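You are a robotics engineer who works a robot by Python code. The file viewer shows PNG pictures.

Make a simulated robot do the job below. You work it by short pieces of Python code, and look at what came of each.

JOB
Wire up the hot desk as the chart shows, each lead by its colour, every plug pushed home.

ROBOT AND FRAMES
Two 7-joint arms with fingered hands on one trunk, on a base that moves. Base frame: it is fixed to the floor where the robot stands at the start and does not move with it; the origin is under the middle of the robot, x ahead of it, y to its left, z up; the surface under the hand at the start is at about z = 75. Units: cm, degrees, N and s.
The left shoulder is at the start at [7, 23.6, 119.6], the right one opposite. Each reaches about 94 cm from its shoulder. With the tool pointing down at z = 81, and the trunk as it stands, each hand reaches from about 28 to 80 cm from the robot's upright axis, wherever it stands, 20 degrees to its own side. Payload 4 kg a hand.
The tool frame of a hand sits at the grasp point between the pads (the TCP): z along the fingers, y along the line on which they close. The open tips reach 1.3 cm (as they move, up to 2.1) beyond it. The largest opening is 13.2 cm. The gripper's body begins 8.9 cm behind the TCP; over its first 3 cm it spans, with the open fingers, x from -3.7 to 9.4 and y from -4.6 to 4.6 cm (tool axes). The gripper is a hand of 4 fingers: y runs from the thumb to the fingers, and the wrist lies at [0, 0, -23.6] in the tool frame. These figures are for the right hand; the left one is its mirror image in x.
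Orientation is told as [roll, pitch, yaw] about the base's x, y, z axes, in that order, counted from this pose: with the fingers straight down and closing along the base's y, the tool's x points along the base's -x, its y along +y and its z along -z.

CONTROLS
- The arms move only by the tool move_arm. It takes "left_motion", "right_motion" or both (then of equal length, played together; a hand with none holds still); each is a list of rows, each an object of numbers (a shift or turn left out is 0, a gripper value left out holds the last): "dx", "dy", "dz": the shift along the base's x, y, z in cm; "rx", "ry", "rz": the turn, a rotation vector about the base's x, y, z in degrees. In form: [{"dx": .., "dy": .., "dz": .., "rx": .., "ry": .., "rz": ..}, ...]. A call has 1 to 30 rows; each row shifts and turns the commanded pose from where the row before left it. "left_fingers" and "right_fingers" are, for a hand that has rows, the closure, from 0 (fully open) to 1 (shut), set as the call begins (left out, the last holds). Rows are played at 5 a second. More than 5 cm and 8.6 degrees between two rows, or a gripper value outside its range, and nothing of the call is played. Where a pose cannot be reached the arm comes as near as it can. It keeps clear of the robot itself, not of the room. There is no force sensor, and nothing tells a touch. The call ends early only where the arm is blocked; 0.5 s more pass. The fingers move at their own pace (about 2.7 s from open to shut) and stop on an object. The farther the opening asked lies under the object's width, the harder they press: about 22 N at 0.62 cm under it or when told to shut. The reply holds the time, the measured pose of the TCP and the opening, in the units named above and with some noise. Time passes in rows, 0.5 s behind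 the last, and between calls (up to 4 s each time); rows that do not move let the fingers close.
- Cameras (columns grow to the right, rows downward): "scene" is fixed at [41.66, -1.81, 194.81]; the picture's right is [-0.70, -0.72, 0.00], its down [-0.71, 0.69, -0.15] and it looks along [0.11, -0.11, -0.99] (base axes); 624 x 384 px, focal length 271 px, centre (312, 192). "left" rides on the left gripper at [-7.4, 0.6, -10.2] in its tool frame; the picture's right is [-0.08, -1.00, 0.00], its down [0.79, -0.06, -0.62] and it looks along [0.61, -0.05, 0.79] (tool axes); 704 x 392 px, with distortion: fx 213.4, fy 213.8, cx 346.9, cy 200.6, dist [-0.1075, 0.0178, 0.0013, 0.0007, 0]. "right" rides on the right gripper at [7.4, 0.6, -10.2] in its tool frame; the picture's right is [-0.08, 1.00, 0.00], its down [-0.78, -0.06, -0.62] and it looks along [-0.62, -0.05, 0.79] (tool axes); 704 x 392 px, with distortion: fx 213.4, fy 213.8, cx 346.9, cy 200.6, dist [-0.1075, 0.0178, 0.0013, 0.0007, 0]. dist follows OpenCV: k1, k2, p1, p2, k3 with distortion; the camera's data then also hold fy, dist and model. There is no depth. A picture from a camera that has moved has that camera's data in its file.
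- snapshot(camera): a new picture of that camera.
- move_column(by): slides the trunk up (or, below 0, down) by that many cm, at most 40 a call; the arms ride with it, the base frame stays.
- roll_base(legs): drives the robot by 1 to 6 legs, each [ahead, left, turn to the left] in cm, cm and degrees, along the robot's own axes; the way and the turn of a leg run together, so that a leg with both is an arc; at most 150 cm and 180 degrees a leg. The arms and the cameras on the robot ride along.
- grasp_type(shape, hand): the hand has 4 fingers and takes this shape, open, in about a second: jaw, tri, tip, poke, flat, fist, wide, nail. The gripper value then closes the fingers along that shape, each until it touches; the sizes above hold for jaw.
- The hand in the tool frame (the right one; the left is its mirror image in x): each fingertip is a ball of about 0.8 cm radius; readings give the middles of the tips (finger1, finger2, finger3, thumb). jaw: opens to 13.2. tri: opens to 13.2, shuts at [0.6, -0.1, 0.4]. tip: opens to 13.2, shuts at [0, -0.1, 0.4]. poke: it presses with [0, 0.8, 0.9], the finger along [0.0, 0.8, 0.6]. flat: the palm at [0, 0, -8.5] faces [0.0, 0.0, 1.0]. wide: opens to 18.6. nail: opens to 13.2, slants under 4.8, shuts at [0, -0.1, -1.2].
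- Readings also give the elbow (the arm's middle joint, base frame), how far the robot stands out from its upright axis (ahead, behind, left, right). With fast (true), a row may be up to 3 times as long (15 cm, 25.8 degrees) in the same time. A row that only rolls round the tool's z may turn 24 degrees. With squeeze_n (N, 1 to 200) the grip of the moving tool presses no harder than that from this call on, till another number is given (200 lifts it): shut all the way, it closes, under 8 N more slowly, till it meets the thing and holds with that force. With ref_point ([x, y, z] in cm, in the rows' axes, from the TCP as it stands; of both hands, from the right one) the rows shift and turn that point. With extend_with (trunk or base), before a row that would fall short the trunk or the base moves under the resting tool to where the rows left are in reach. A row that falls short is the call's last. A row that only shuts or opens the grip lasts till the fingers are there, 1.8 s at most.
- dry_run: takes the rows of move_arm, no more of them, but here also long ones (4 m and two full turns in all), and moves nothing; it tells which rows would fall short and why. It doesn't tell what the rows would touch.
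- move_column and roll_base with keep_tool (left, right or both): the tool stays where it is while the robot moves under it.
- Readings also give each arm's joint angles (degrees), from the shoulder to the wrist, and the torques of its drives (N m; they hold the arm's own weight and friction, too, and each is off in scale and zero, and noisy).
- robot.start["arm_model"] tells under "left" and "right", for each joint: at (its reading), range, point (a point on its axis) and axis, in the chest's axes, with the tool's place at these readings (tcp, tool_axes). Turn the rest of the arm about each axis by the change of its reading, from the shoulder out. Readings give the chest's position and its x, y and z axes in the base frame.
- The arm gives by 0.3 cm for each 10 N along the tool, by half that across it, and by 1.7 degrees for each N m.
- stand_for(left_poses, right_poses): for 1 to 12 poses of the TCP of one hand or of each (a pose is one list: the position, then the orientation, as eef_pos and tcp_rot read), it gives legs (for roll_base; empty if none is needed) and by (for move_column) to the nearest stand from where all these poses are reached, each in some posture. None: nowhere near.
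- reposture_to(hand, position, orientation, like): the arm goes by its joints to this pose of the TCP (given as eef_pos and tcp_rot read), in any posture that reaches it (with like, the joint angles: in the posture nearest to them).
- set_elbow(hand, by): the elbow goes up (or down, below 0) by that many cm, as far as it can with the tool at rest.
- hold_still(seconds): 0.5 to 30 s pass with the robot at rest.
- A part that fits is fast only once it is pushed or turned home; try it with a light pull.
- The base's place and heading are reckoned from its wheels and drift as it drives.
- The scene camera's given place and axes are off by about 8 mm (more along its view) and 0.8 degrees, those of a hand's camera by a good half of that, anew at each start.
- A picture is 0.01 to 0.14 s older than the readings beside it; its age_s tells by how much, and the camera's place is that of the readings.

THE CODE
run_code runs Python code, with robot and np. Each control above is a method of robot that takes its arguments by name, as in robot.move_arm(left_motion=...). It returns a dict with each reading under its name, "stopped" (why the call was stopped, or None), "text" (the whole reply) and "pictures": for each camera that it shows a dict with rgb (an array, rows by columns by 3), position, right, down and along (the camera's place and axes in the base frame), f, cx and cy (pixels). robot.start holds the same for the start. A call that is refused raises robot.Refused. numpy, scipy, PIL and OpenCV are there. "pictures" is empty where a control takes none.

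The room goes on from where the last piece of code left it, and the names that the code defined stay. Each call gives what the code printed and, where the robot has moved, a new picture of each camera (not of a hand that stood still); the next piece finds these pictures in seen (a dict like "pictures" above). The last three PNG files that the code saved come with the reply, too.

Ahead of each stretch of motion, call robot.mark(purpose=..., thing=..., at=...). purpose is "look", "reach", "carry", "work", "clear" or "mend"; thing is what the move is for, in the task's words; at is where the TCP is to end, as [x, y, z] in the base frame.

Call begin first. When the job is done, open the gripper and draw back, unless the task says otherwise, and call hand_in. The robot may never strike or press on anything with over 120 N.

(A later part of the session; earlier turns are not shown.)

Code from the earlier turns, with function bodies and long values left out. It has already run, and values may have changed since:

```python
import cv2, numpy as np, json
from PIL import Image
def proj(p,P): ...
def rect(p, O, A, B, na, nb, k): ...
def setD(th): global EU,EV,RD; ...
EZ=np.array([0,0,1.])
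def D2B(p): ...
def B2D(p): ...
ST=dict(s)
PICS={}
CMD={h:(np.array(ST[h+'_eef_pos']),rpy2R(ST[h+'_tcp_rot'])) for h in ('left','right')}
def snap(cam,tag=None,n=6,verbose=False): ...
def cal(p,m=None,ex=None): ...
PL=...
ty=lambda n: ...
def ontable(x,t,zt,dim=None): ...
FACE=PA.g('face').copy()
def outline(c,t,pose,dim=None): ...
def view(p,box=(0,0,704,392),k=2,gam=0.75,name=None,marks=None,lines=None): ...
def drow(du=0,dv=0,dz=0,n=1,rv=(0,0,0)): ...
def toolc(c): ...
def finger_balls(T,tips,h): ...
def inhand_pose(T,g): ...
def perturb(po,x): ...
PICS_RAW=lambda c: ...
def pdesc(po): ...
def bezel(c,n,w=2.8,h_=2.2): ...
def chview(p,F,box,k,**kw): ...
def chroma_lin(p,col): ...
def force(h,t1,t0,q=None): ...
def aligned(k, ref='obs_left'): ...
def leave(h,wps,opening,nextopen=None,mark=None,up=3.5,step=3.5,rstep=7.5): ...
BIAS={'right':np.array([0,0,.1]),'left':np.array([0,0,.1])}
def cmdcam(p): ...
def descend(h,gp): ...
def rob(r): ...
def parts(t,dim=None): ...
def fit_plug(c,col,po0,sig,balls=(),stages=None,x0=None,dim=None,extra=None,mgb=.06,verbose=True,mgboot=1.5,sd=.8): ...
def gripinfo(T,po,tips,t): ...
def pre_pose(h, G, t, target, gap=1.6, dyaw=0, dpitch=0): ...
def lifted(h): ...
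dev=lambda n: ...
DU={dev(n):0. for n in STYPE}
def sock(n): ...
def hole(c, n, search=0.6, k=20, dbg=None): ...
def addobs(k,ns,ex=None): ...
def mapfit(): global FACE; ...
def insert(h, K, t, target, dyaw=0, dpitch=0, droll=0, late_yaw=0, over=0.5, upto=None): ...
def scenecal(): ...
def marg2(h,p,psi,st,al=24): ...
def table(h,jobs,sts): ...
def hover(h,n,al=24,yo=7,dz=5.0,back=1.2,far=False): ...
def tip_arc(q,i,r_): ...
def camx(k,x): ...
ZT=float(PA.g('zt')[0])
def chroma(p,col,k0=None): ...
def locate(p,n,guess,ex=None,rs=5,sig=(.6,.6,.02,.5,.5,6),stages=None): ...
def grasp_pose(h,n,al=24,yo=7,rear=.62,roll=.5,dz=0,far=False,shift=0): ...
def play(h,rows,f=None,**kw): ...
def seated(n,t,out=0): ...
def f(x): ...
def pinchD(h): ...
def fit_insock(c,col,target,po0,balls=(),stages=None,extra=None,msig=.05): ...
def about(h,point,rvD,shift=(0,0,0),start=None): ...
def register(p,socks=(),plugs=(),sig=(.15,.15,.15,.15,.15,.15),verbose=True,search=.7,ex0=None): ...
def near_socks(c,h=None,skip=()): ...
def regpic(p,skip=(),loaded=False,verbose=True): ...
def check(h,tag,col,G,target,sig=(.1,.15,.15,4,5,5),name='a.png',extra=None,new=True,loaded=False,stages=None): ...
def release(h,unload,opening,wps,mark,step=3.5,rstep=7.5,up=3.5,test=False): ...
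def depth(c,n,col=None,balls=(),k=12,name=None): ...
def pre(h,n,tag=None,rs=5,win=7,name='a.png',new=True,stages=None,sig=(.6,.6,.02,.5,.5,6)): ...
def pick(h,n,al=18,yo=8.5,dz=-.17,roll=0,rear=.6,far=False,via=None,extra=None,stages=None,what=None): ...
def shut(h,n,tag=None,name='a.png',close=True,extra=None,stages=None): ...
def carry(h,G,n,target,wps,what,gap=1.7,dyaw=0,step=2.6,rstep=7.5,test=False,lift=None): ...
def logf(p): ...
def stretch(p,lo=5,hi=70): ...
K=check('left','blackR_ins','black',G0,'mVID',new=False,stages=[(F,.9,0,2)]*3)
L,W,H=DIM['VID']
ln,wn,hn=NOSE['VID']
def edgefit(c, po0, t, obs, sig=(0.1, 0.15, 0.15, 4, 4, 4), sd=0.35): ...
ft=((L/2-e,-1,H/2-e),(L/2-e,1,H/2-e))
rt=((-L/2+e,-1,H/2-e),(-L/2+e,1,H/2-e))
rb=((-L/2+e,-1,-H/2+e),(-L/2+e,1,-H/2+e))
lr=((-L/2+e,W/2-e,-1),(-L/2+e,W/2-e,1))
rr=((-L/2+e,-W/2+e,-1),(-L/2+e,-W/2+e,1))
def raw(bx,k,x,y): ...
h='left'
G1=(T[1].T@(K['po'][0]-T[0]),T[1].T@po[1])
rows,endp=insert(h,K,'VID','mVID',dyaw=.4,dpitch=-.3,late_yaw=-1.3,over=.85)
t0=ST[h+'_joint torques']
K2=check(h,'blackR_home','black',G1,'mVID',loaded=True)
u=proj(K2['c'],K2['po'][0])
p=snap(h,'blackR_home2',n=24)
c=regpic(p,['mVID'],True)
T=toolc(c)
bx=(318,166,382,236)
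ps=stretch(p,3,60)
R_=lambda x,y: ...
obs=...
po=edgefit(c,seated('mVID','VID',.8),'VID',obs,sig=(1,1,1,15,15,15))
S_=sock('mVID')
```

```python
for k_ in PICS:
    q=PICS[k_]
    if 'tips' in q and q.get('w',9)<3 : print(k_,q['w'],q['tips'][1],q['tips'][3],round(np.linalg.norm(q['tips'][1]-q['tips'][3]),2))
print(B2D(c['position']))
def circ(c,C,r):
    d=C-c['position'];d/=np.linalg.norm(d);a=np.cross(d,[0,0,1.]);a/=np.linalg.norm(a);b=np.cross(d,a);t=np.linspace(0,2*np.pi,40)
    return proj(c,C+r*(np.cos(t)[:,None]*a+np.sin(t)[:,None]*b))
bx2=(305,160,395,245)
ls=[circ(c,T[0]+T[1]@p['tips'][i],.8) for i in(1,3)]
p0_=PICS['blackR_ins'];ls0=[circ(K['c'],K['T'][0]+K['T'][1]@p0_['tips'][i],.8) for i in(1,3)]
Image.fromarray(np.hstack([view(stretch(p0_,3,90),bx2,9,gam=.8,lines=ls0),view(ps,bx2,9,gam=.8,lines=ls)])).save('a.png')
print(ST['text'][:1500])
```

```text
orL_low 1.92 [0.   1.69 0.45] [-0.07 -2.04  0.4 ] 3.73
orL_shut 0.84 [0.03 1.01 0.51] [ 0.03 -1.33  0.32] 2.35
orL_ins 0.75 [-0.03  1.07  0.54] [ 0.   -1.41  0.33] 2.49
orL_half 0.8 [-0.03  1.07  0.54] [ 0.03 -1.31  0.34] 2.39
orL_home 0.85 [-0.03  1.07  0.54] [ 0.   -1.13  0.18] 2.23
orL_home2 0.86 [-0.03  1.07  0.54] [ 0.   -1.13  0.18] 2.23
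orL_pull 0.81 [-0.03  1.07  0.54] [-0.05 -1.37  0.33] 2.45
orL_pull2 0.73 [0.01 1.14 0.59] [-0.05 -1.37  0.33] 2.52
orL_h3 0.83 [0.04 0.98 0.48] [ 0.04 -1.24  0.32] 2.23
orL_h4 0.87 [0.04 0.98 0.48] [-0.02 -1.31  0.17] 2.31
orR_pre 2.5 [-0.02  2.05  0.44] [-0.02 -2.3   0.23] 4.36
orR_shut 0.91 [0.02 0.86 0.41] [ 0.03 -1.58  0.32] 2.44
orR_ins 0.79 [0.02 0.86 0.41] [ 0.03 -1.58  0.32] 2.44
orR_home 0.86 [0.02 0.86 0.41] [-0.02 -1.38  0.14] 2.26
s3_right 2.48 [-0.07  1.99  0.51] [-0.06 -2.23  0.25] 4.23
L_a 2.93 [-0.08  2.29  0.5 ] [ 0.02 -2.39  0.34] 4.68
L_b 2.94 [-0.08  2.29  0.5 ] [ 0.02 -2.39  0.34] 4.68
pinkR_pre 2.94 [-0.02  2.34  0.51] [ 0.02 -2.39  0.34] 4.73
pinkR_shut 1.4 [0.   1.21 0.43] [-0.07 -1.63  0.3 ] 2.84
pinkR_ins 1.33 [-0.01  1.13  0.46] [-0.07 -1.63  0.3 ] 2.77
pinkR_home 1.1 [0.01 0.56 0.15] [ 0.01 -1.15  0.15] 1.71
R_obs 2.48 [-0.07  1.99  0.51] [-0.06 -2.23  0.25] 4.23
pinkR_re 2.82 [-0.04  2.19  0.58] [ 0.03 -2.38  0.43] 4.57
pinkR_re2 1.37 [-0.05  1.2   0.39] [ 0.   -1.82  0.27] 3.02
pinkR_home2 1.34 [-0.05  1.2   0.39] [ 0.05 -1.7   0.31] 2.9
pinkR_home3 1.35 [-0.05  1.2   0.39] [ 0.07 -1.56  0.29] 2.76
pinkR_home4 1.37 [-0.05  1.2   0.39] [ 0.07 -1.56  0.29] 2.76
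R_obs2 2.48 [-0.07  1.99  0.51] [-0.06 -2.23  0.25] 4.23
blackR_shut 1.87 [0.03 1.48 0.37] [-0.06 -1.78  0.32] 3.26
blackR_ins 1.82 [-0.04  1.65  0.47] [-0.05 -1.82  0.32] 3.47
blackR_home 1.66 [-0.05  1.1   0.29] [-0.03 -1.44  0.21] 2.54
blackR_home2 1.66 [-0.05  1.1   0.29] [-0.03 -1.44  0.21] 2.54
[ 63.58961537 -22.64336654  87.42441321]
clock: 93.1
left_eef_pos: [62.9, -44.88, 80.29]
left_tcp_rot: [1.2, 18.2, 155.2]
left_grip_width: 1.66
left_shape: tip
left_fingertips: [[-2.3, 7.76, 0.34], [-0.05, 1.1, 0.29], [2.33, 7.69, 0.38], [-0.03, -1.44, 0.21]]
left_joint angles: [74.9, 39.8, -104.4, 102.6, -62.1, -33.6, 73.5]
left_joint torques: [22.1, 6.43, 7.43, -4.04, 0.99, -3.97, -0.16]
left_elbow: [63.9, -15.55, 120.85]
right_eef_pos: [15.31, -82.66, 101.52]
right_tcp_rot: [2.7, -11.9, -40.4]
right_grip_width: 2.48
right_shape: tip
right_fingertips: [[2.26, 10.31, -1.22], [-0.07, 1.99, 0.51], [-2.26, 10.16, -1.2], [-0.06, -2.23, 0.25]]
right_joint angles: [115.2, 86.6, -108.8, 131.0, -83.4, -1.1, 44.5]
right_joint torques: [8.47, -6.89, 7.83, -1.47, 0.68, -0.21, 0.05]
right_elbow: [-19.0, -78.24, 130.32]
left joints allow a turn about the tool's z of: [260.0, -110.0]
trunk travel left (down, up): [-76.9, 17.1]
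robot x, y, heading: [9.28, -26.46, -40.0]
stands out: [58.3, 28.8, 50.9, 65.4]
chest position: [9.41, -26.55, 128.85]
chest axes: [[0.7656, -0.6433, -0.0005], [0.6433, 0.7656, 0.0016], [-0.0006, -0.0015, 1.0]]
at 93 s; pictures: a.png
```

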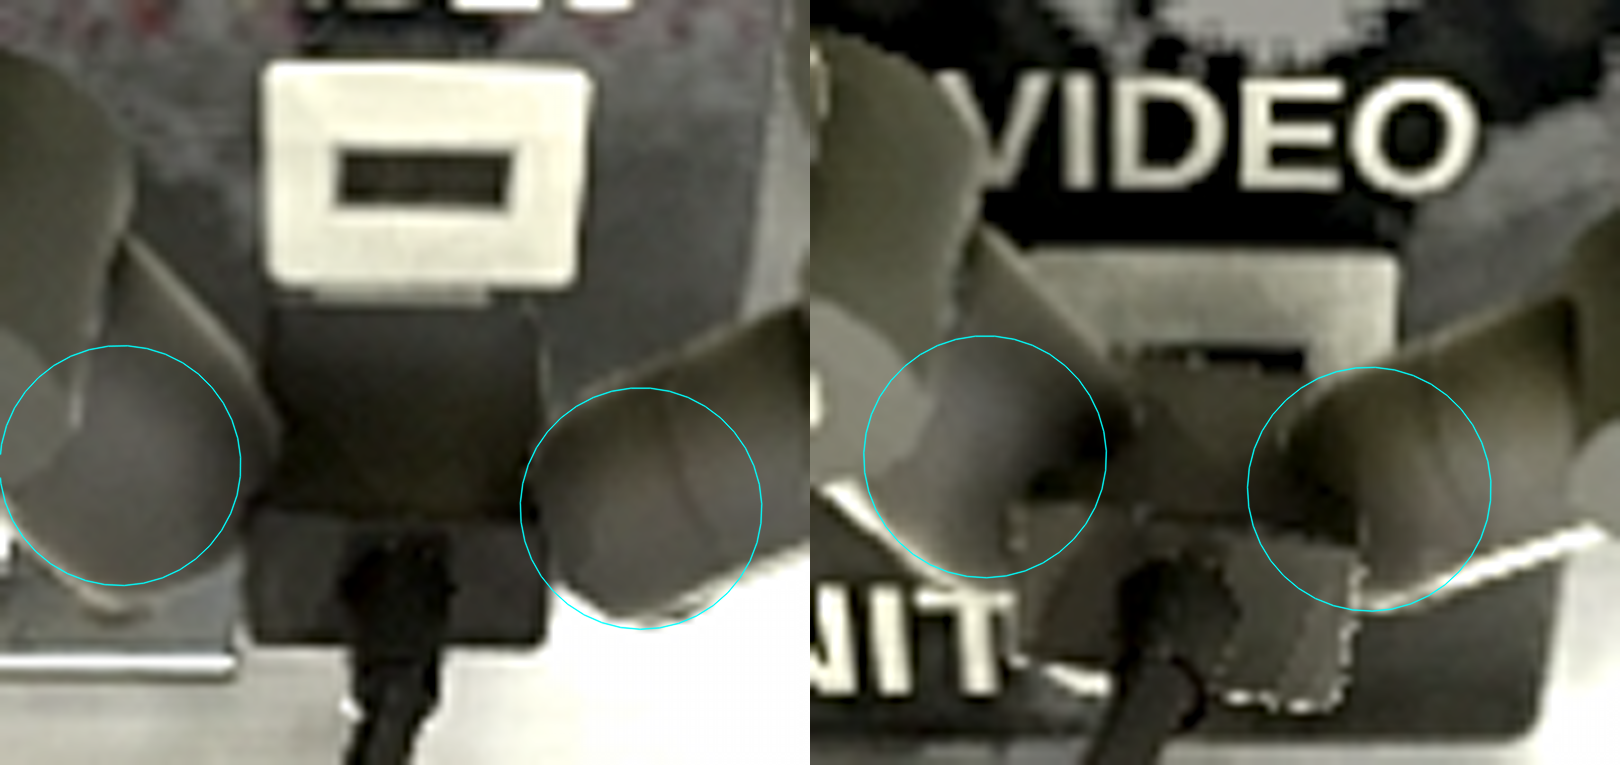

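```python
robot.mark(purpose='mend',thing='black lead, plug jammed at MONITOR VIDEO',at=(CMD[h][0]+D2B((-1.5,0,0))).tolist())
play(h,drow(du=-1.5,n=3));print('force',force(h,ST[h+'_joint torques'],t0));print(ST[h+'_fingertips'])
p=snap(h,'blackR_back',n=20);c=regpic(p,['mVID'],True);T=toolc(c);print('lag',B2D(T[0]-p['tcp']-BIAS[h]).round(2))
ps=stretch(p,3,80);bx=(315,160,385,240);view(ps,bx,13,gam=.8,name='a.png');
```

```text
left err [0.08 0.09 0.06] [ 0.15 -0.44  0.31] w 1.56
force (array([-0.4, -0.5, -0.8]), array([ 0.77,  0.13, -0.05, -0.4 ,  0.01,  0.08,  0.05]))
[[-2.4, 7.57, 0.39], [-0.02, 1.16, 0.42], [2.32, 7.6, 0.35], [0.05, -1.52, 0.31]]
ex D [-0.13  0.2  -0.03] [-0.04  0.01 -0.04] dUA(0.97)[-0. -0.] dUB(0.97)[-0.1 -0.1] dAUD(0.98)[0.1 0.1] mDC(0.81)[-0.5  0.4] drv(0.56)[ 1.2 -0.1] spk(0.99)[-0. -0.]
lag [-0.13  0.18 -0.03]
at 94 s; pictures: scene, left, a.png
```

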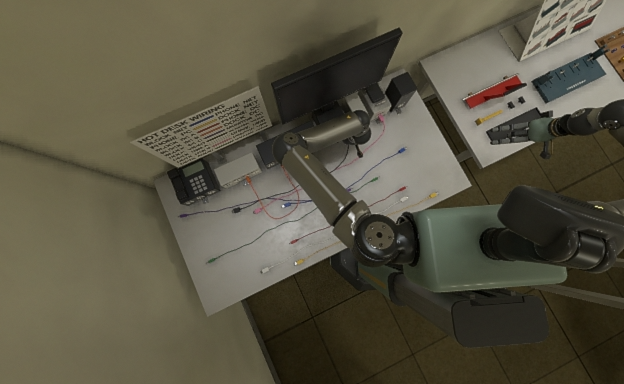

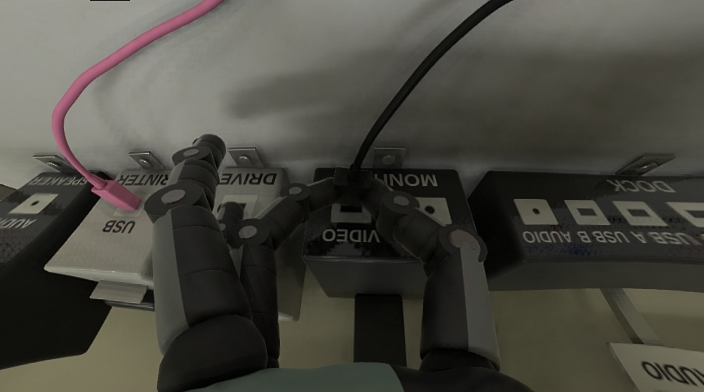

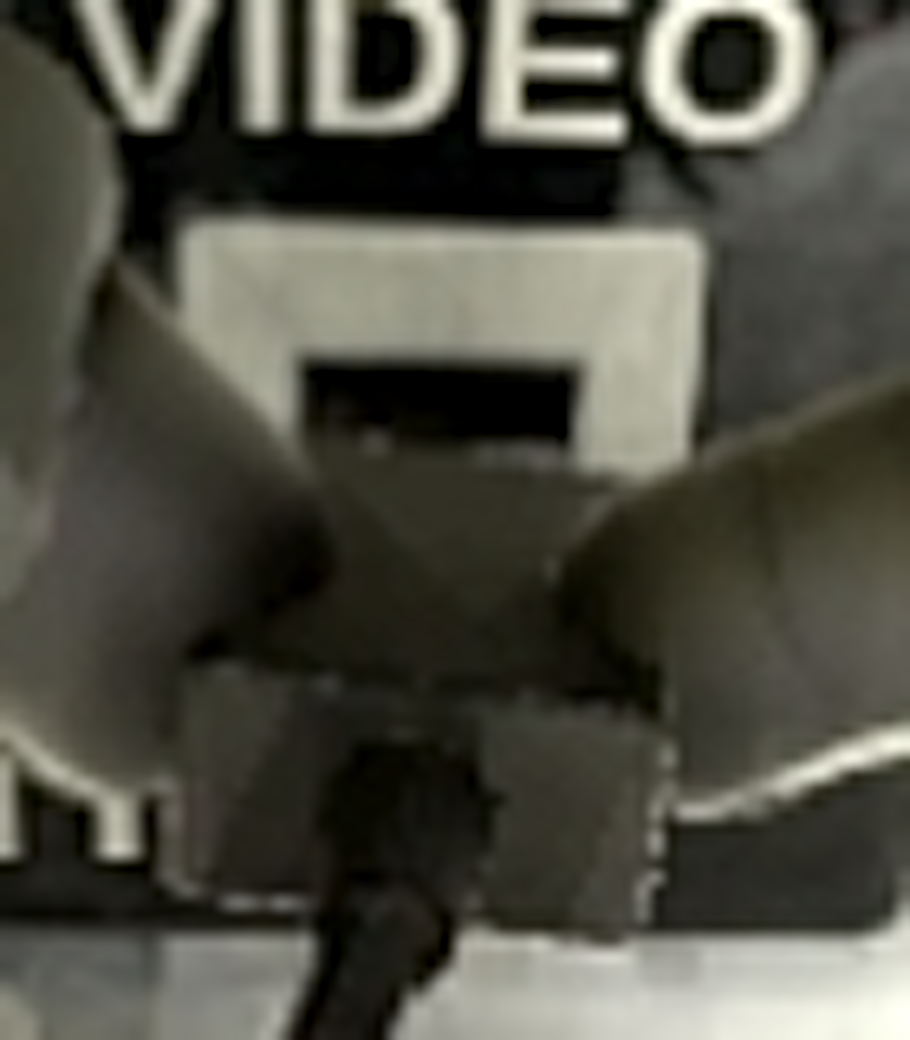

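```python
print('K lag',K['lag'].round(2),'BIAS',B2D(BIAS[h]).round(2))
R_=lambda x,y:raw(bx,13,x,y)
obs=[(R_(350,443),*ft),(R_(600,472),*ft),(R_(215,664),*rt),(R_(400,688),*rt),(R_(620,716),*rt),(R_(215,897),*rb),(R_(290,905),*rb),(R_(590,938),*rb),(R_(178,720),*lr),(R_(168,850),*lr),(R_(668,770),*rr),(R_(648,900),*rr)]
po=edgefit(c,seated('mVID','VID',1.6),'VID',obs,sig=(1,1,1,15,15,15));S_=sock('mVID')
print(pdesc(po),'tip',(B2D(po[0]+po[1][:,0]*(L/2+ln))-S_).round(2),'front',(B2D(po[0]+po[1][:,0]*(L/2))-S_).round(2))
gripinfo(T,po,[p['tips'][i] for i in range(4)],'VID');print([B2D(T[0]+T[1]@x).round(2) for x in p['tips']])
ls=[circ(c,T[0]+T[1]@p['tips'][i],.8) for i in(1,3)]
Image.fromarray(np.hstack([view(stretch(p,5,45),bx,11,gam=1),view(ps,bx,11,gam=.8,lines=outline(c,'VID',po)+[bezel(c,'mVID')]+ls)])).save('a.png')
for k_ in ['pinkR_ins','pinkR_home']:
    q=PICS[k_];view(q,(300,150,400,250),8,gam=.6,name='b.png' if k_=='pinkR_ins' else 'c.png')
```

```text
K lag [-0.19  0.22 -0.05] BIAS [ 0.15 -0.1   0.13]
[ 0.    0.11  0.38  4.47 10.85 -4.66] [-0.21 -0.1  -0.18 -0.3  -0.4   0.29  0.36  0.59 -0.39 -0.34  0.33  0.4 ]
(array([ 72.98, -23.09,  79.67]), 'yaw -4.6 down 11.0 roll 4.1') tip [-0.65 -0.07 -0.06] front [-1.62  0.01  0.13]
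tips in plug frame (from front) [array([-3.48, -7.56, -0.45]), array([-1.15, -1.16,  0.15]), array([ 0.6 , -7.54,  1.92]), array([-1.04,  1.52,  0.06])]
[array([ 70.1 , -30.39,  79.11]), array([ 73.09, -24.27,  79.71]), array([ 74.53, -30.9 ,  80.66]), array([ 73.43, -21.61,  79.78])]
at 94 s; pictures: a.png, b.png, c.png
```

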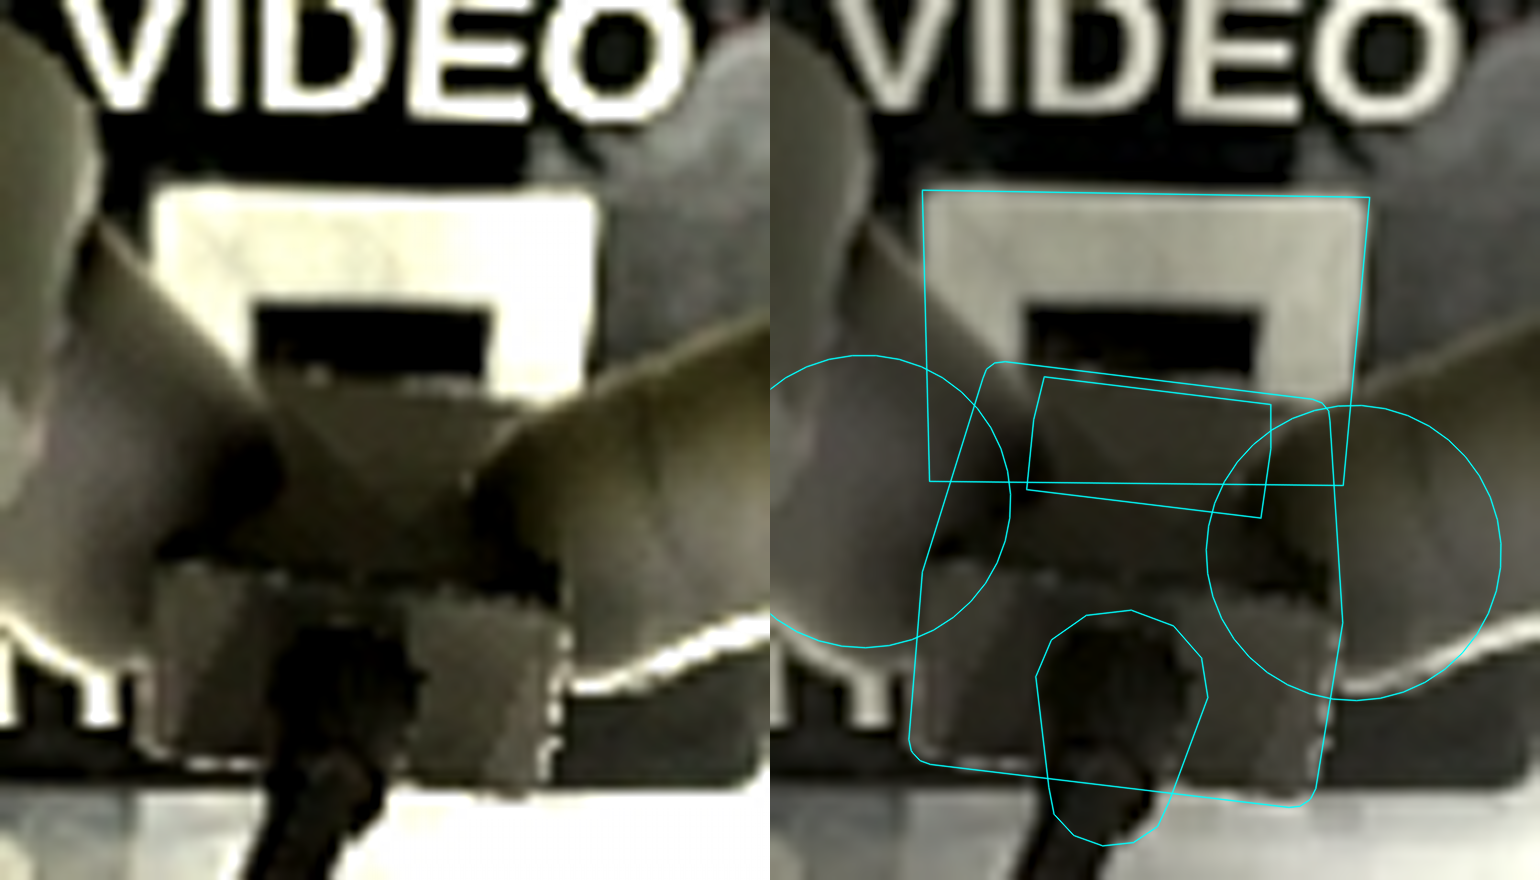

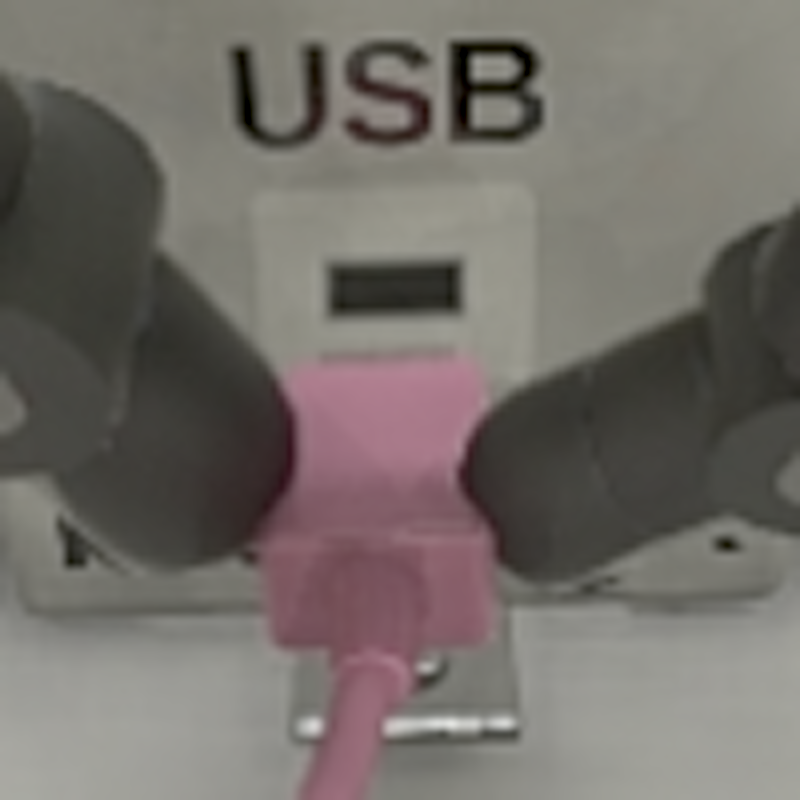

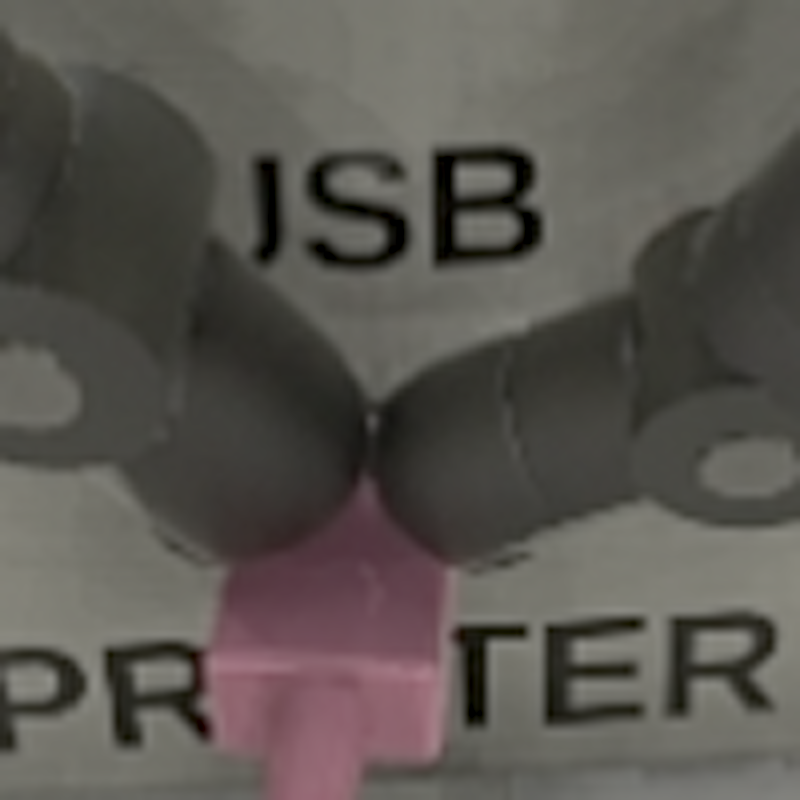

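```python
print(DU,FACE)
c0=K['c'];S_=sock('mVID')
def faceview(c,n,w=2.2,k=150,du=0,lo=0,hi=200):
    S_=sock(n);im=rect(c,D2B(S_+[du,w,w*.8]),-EV,-EZ,2*w,1.6*w,k).astype(float);im=(np.clip((im-lo)/(hi-lo),0,1)**.8*255).astype(np.uint8);im=np.ascontiguousarray(im)
    cv2.line(im,(int(w*k),0),(int(w*k),im.shape[0]),(0,255,255),1);cv2.line(im,(0,int(w*.8*k)),(im.shape[1],int(w*.8*k)),(0,255,255),1);return im
cp=regpic(PICS['pinkR_ins'])
Image.fromarray(np.vstack([np.hstack([faceview(c0,'mVID',hi=130),faceview(c,'mVID',hi=100)]),np.hstack([faceview(cp,'prn'),faceview(c0,'dUB',hi=130)])])).save('a.png')
```

```text
{'p': 0.0, 'b': 0.0, 'd': 0.0, 'm': 0.0, 'drv': 0.0, 'prn': 0.0, 'spk': 0.0} [76.04684688 -0.32385697 79.28869753]
ex D [-0.11  0.23 -0.03] [-0.02  0.02  0.06] mDC(0.98)[ 0.1 -0. ] mVID(0.98)[-0.2 -0. ] drv(0.98)[0.1 0. ] spk(0.25)[-1.6  4.4]
at 94 s; pictures: a.png
```

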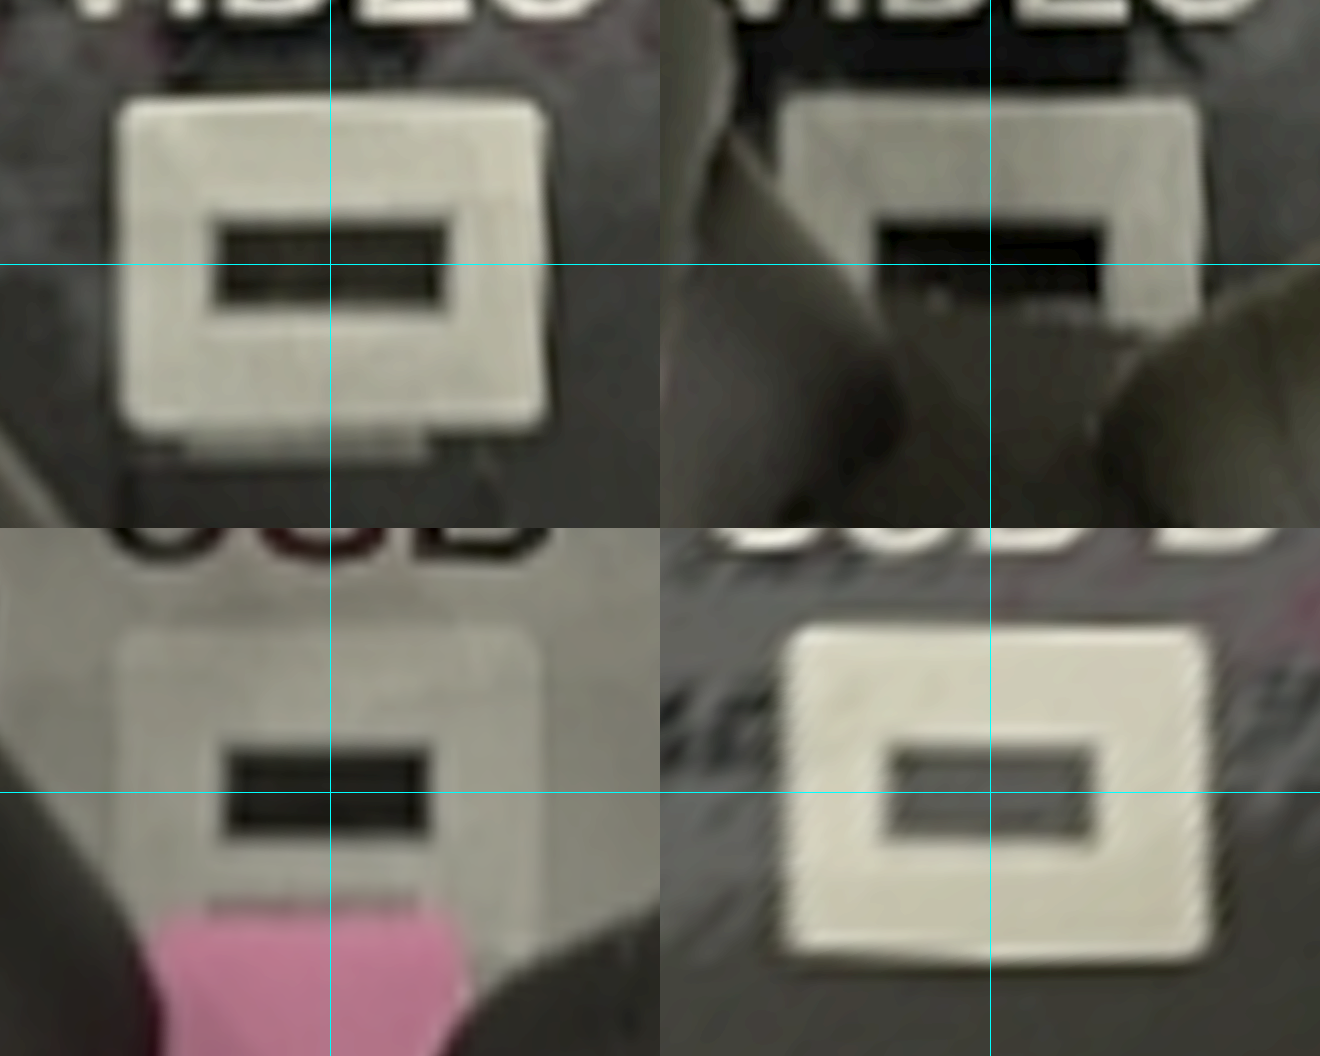

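```python
print(list(PICS.keys()));print(PL['blackR'],PL['pinkR'])
ims=[]
for k_,n in [('blackR_pre','blackR'),('pinkR_pre','pinkR'),('blackR_shut','blackR'),('pinkR_shut','pinkR')]:
    if k_ not in PICS: continue
    q=PICS[k_];cq=regpic(q,verbose=False);po_=ontable(PL[n],ty(n),ZT);u=proj(cq,po_[0]+po_[1][:,0]*.6);ims.append(view(q,(round(u[0])-28,round(u[1])-28,round(u[0])+28,round(u[1])+28),12,gam=.7))
Image.fromarray(np.vstack([np.hstack(ims[:2]),np.hstack(ims[-2:])])).save('a.png')
```

```text
['s1_scene', 's1_right', 's1_left', 's2_scene', 's2_right', 's2_left', 'orL_pre', 's0_scene', 's0_right', 's0_left', 'orL_low', 'orL_shut', 'orL_ins', 'orL_half', 'obs_left', 'orL_home', 'obs_left2', 'orL_home2', 'obs_left3', 'orL_pull', 'obs_left4', 'orL_pull2', 'obs_left5', 'orL_h3', 'orL_h4', 'obs_left6', 'obs_left7', 'orR_pre', 'obs_left8', 'orR_shut', 'orR_ins', 'orR_home', 'obs_left9', 'obs_left10', 's3_right', 'L_a', 'L_b', 'pinkR_pre', 'pinkR_shut', 'pinkR_ins', 'pinkR_home', 'R_obs', 'pinkR_re', 'pinkR_re2', 'pinkR_home2', 'pinkR_home3', 'pinkR_home4', 'blackR_pre', 'R_obs2', 'blackR_shut', 'blackR_ins', 'blackR_home', 'blackR_home2', 'blackR_back']
[66.80631310315887, -14.90231227228281, -89.03306297915027] [67.57066589651693, -40.70561984778375, -84.36605392087287]
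at 94 s; pictures: a.png
```

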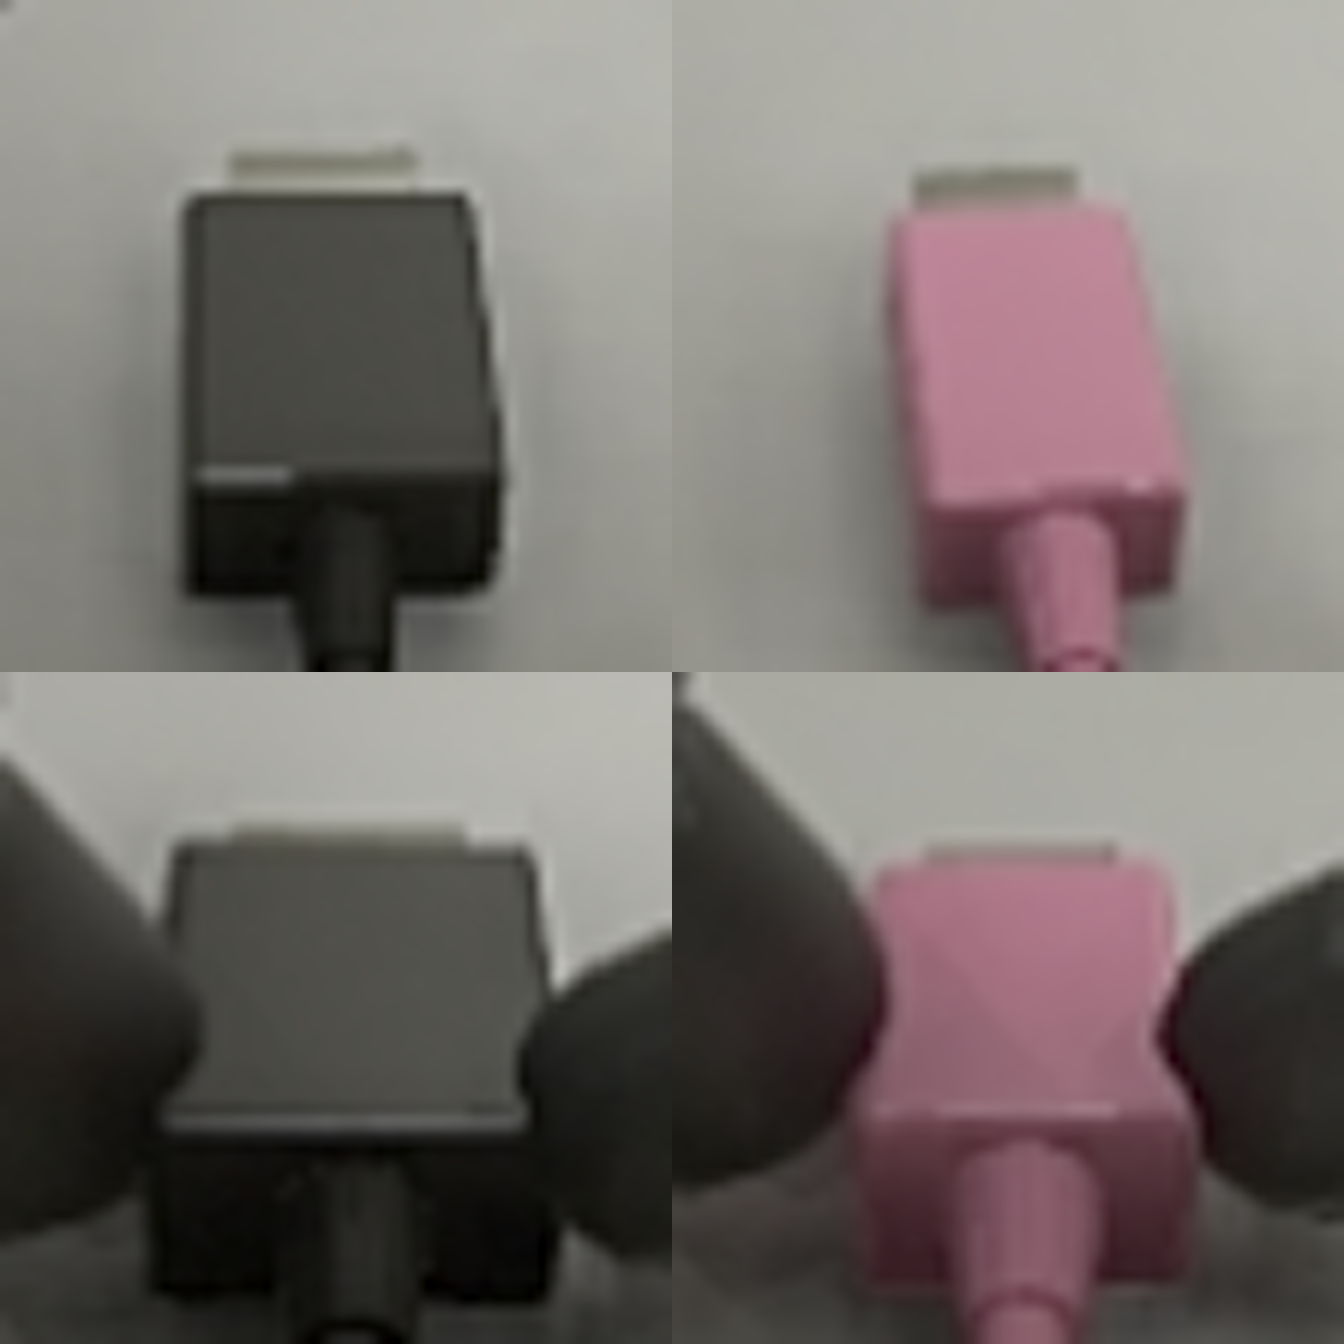

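```python
ims=[]
for k_ in ['pinkR_re','pinkR_re2','pinkR_home2','pinkR_home3','pinkR_home4']:
    q=PICS[k_];cq=regpic(q,['prn'],True,verbose=False);Tq=toolc(cq)
    po_,m=fit_insock(cq,'pink','prn',seated('prn','USB',.4 if 're' in k_ else .1),finger_balls(Tq,q['tips'],'left'))
    print('   ',k_,'lag',B2D(Tq[0]-q['tcp']-BIAS[h]).round(2),'cmd',B2D(q['tcp']).round(2));gripinfo(Tq,po_,[q['tips'][1],q['tips'][3]],'USB')
    u=proj(cq,po_[0]);ims.append(view(q,(round(u[0])-30,round(u[1])-30,round(u[0])+30,round(u[1])+30),8,gam=.6,lines=outline(cq,'USB',po_)))
for k_ in ['pinkR_ins','pinkR_home']:print(k_,B2D(PICS[k_]['tcp']).round(2))
ims.append(view(PICS['blackR_home2'],(60,150,160,250),8,gam=.6)[:480,:480])
Image.fromarray(np.vstack([np.hstack(ims[:3]),np.hstack(ims[3:])])).save('a.png')
im=depth(regpic(PICS['blackR_back'],['mVID'],True,verbose=False),'prn',name='b.png')
```

```text
prn (array([ 74.04, -41.51,  79.13]), 'yaw -8.7 down -5.6 roll -0.2') front-sock [-0.47  0.15 -0.03] +- 0.09 bias -0.27 n 123 res 0.14
    pinkR_re lag [-0.16  0.23 -0.05] cmd [ 73.07 -41.66  79.34]
tips in plug frame (from front) [array([-2.07, -2.32, -0.31]), array([-2.14,  2.23,  0.12])]
prn (array([ 73.66, -41.58,  79.33]), 'yaw -7.2 down -0.0 roll -0.4') front-sock [-0.84  0.11  0.04] +- 0.12 bias -0.74 n 105 res 0.2
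    pinkR_re2 lag [-0.2   0.08 -0.02] cmd [ 73.09 -41.63  79.34]
tips in plug frame (from front) [array([-1.93, -1.34, -0.3 ]), array([-1.54,  1.65, -0.03])]
prn (array([ 74.18, -41.75,  79.36]), 'yaw -2.3 down 1.2 roll -0.6') front-sock [-0.32  0.05  0.04] +- 0.1 bias -0.64 n 99 res 0.31
    pinkR_home2 lag [-0.74  0.24 -0.08] cmd [ 74.15 -41.95  79.61]
tips in plug frame (from front) [array([-1.96, -1.27, -0.16]), array([-1.56,  1.59,  0.12])]
prn (array([ 74.39, -41.79,  79.3 ]), 'yaw -1.2 down -0.6 roll 1.4') front-sock [-0.1   0.04  0.03] +- 0.09 bias -0.6 n 98 res 0.15
    pinkR_home3 lag [-0.96  0.23 -0.12] cmd [ 74.55 -41.95  79.61]
tips in plug frame (from front) [array([-2.03, -1.23, -0.07]), array([-1.56,  1.49,  0.12])]
prn (array([ 74.35, -41.79,  79.36]), 'yaw -0.2 down 1.2 roll 1.7') front-sock [-0.14  0.06  0.04] +- 0.09 bias -0.59 n 100 res 0.2
    pinkR_home4 lag [-1.15  0.22 -0.15] cmd [ 74.85 -41.95  79.61]
tips in plug frame (from front) [array([-1.89, -1.22, -0.17]), array([-1.39,  1.49,  0.03])]
pinkR_ins [ 70.75 -41.88  80.25]
pinkR_home [ 74.28 -41.93  80.12]
prn (array([ 74.42, -41.85,  79.3 ]), 'yaw -0.2 down 0.1 roll 2.6') front-sock [-0.07  0.01  0.01] +- 0.05 bias -0.3 n 128 res 0.08
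at 94 s; pictures: a.png, b.png
```

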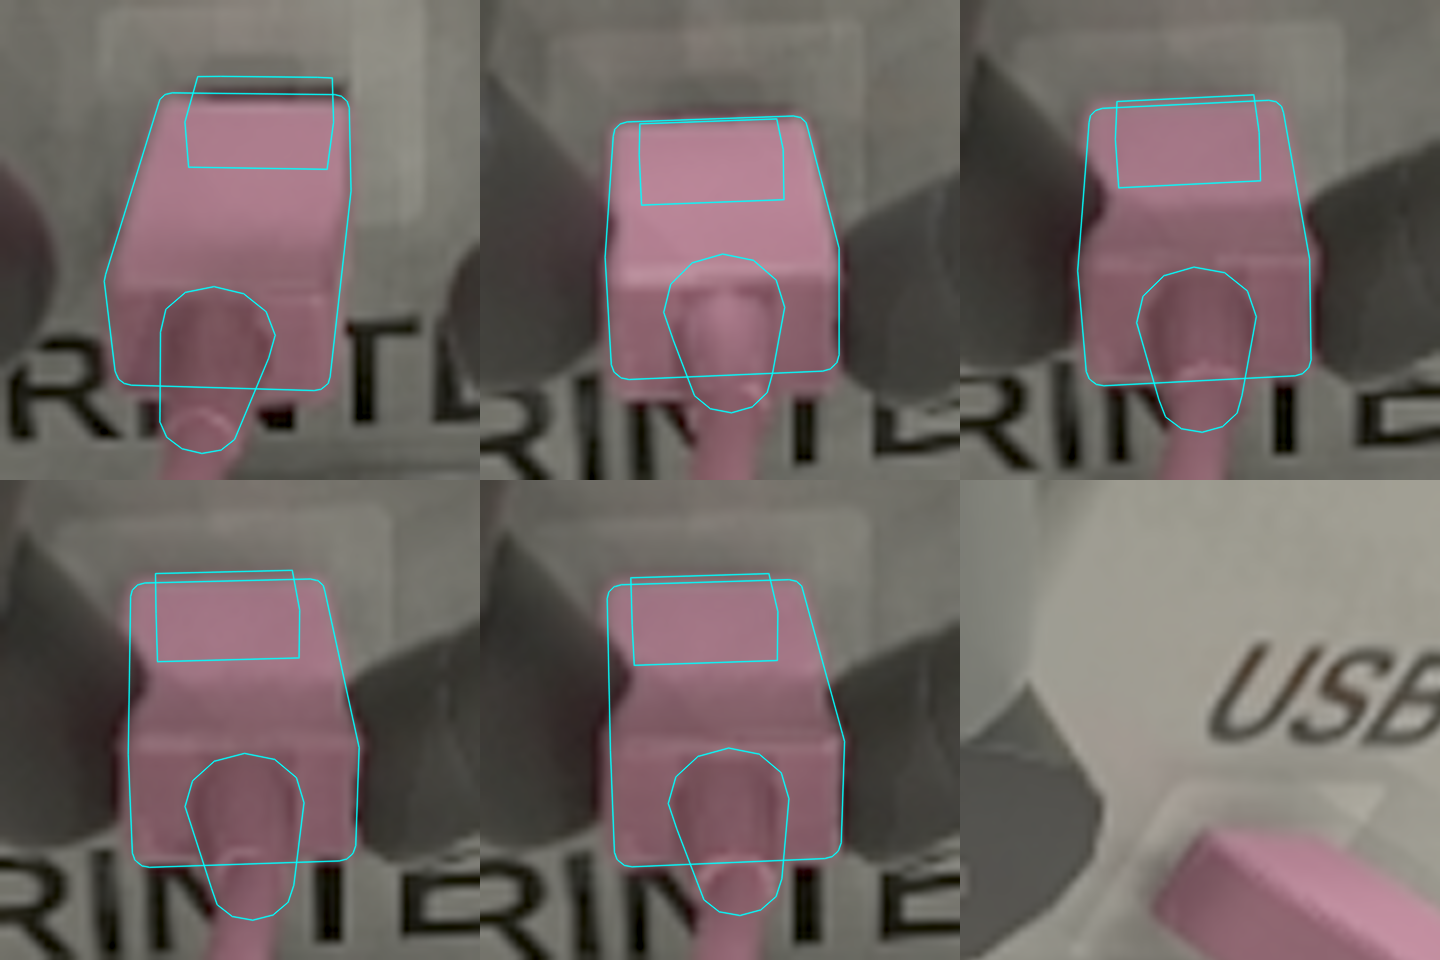

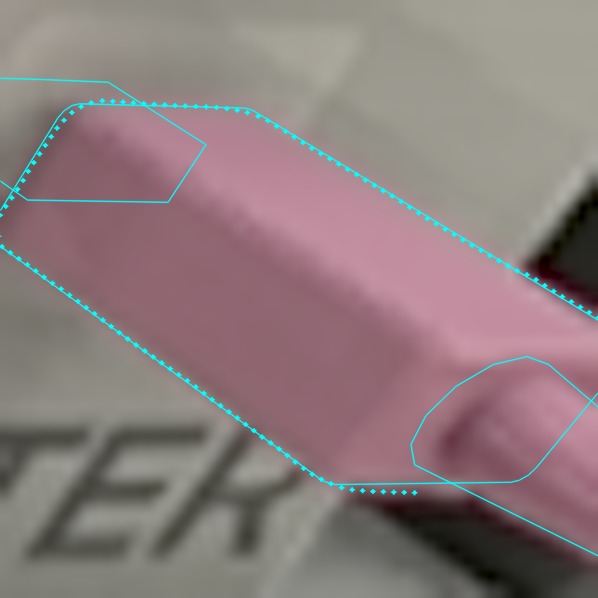

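```python
out=[]
for k_,q in PICS.items():
    if q.get('cam') in(None,'scene'):continue
    try: cq=cal(q)
    except Exception: continue
    for n in PL:
        if ty(n) in('DC','AUD'):continue
        po_=ontable(PL[n],ty(n),ZT);X=po_[0]+po_[1][:,0]*1.3;d=X-cq['position'];r=np.linalg.norm(d)
        if d@cq['along']/r<.45: continue
        u=proj(cq,X)
        if 20<u[0]<684 and 20<u[1]<372 and r<26:out.append((round(r,1),k_,n,u.round(),round(np.degrees(np.arccos(abs(d@po_[1][:,0])/r)))))
out.sort(key=lambda x:x[0]);print(out[:40])
ims=[]
for r,k_,n,u,a in [o for o in out if o[4]>50][:12]:
    im=view(PICS[k_],(u[0]-20,u[1]-20,u[0]+20,u[1]+20),9,gam=.8);cv2.putText(im,k_+' '+n,(3,15),0,.5,(0,255,255));ims.append(im)
while len(ims)<12:ims.append(ims[0]*0)
Image.fromarray(np.vstack([np.hstack(ims[i:i+4]) for i in(0,4,8)])).save('a.png')
```

```text
[(np.float64(7.9), 'orL_low', 'blackR', array([157.,  55.]), 68), (np.float64(7.9), 'orL_shut', 'blackR', array([157.,  65.]), 67), (np.float64(10.8), 'pinkR_re2', 'pinkR', array([322.,  67.]), 75), (np.float64(11.0), 'pinkR_home4', 'pinkR', array([337.,  51.]), 84), (np.float64(11.2), 'pinkR_home3', 'pinkR', array([336.,  47.]), 84), (np.float64(11.3), 'pinkR_re', 'pinkR', array([334.,  68.]), 84), (np.float64(11.3), 'pinkR_home2', 'pinkR', array([336.,  53.]), 84), (np.float64(11.9), 'pinkR_home', 'pinkR', array([346.,  41.]), 88), (np.float64(13.3), 'pinkR_ins', 'pinkR', array([344.,  96.]), 86), (np.float64(13.7), 'blackR_home', 'blackR', array([496.,  28.]), 63), (np.float64(13.7), 'blackR_home2', 'blackR', array([496.,  28.]), 63), (np.float64(13.9), 'blackR_back', 'blackR', array([492.,  47.]), 63), (np.float64(14.6), 'blackR_ins', 'blackR', array([472.,  96.]), 64), (np.float64(14.8), 'pinkR_shut', 'pinkR', array([353.,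 199.]), 28), (np.float64(14.9), 'blackR_shut', 'blackR', array([353., 206.]), 32), (np.float64(18.7), 'pinkR_pre', 'pinkR', array([351., 152.]), 42), (np.float64(18.7), 'blackR_pre', 'blackR', array([353., 163.]), 44), (np.float64(19.0), 'orR_shut', 'pinkR', array([418., 209.]), 30), (np.float64(20.4), 'pinkR_shut', 'blueR', array([229., 216.]), 39), (np.float64(21.0), 'orR_shut', 'blueR', array([300., 231.]), 24), (np.float64(22.4), 'orR_pre', 'pinkR', array([400., 171.]), 38), (np.float64(23.1), 'blackR_home', 'pinkR', array([40., 75.]), 31), (np.float64(23.1), 'blackR_home2', 'pinkR', array([40., 75.]), 31), (np.float64(23.1), 'blackR_back', 'pinkR', array([56., 87.]), 31), (np.float64(23.5), 'blackR_ins', 'pinkR', array([ 89., 118.]), 33), (np.float64(24.4), 'pinkR_pre', 'blueR', array([254., 175.]), 47), (np.float64(24.5), 'orR_pre', 'blueR', array([301., 195.]), 33)]
at 94 s; pictures: a.png
```

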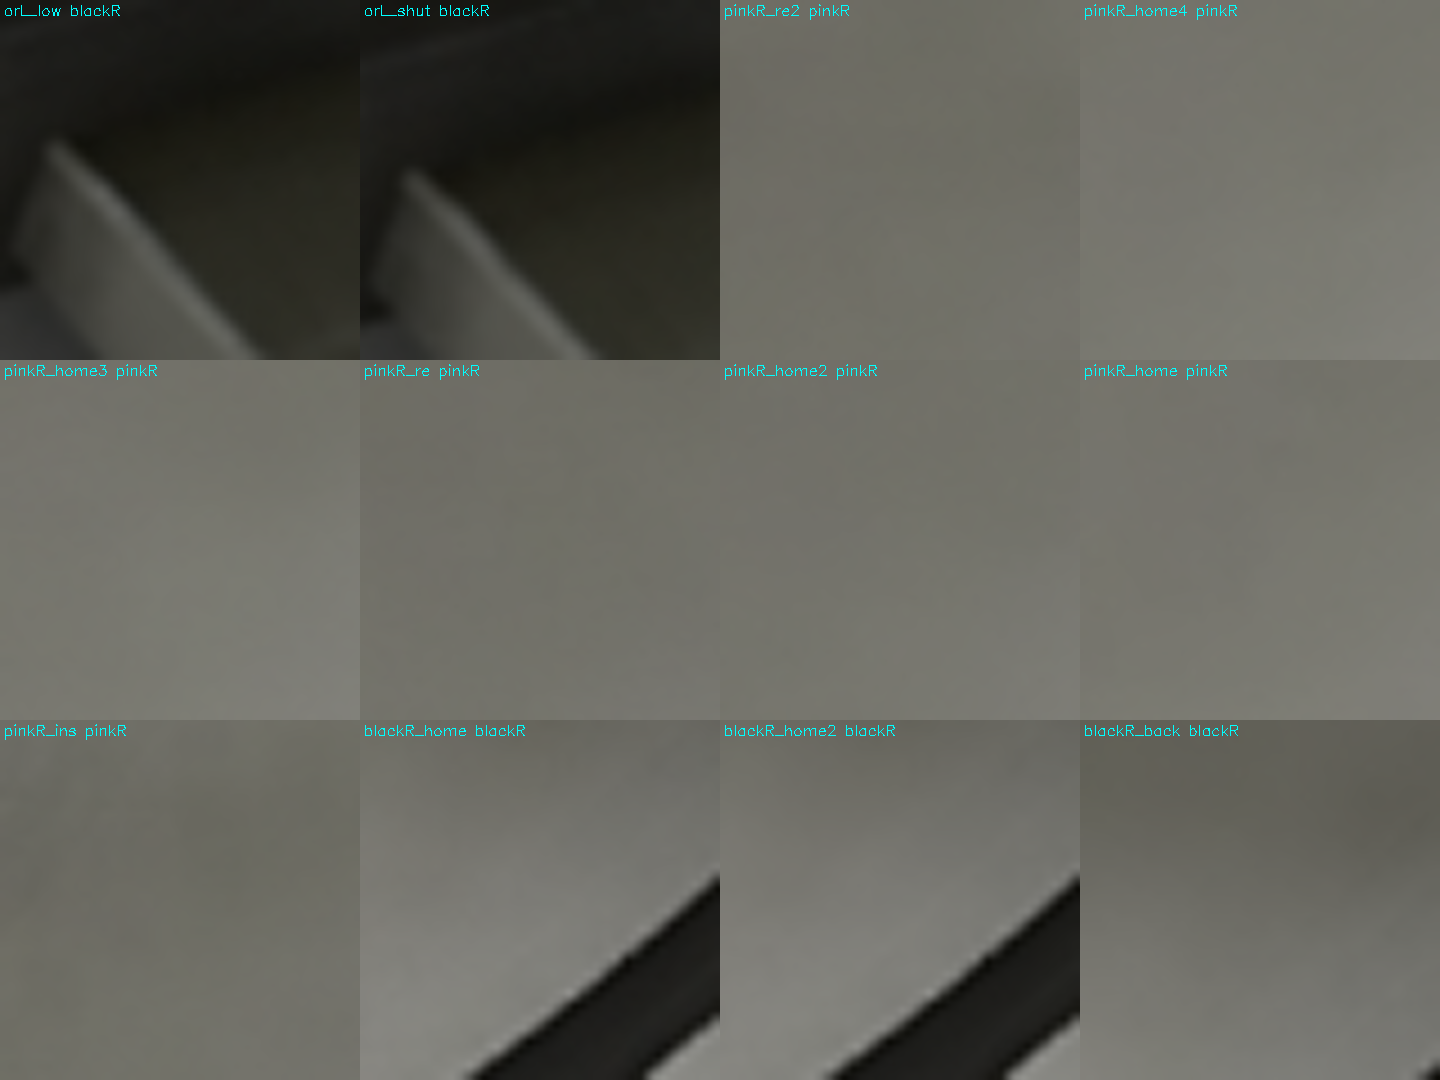

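```python
ks=['orL_pre','orL_shut','orR_pre','orR_shut','obs_left8','L_a','pinkR_shut','blackR_shut']
ims=[]
for k_ in ks:
    im=view(PICS[k_],k=1,gam=.7);cv2.putText(im,k_,(3,15),0,.5,(0,255,255));ims.append(im)
Image.fromarray(np.vstack([np.hstack(ims[i:i+2]) for i in(0,2,4,6)])).save('a.png')
```

```text
at 94 s; pictures: a.png
```

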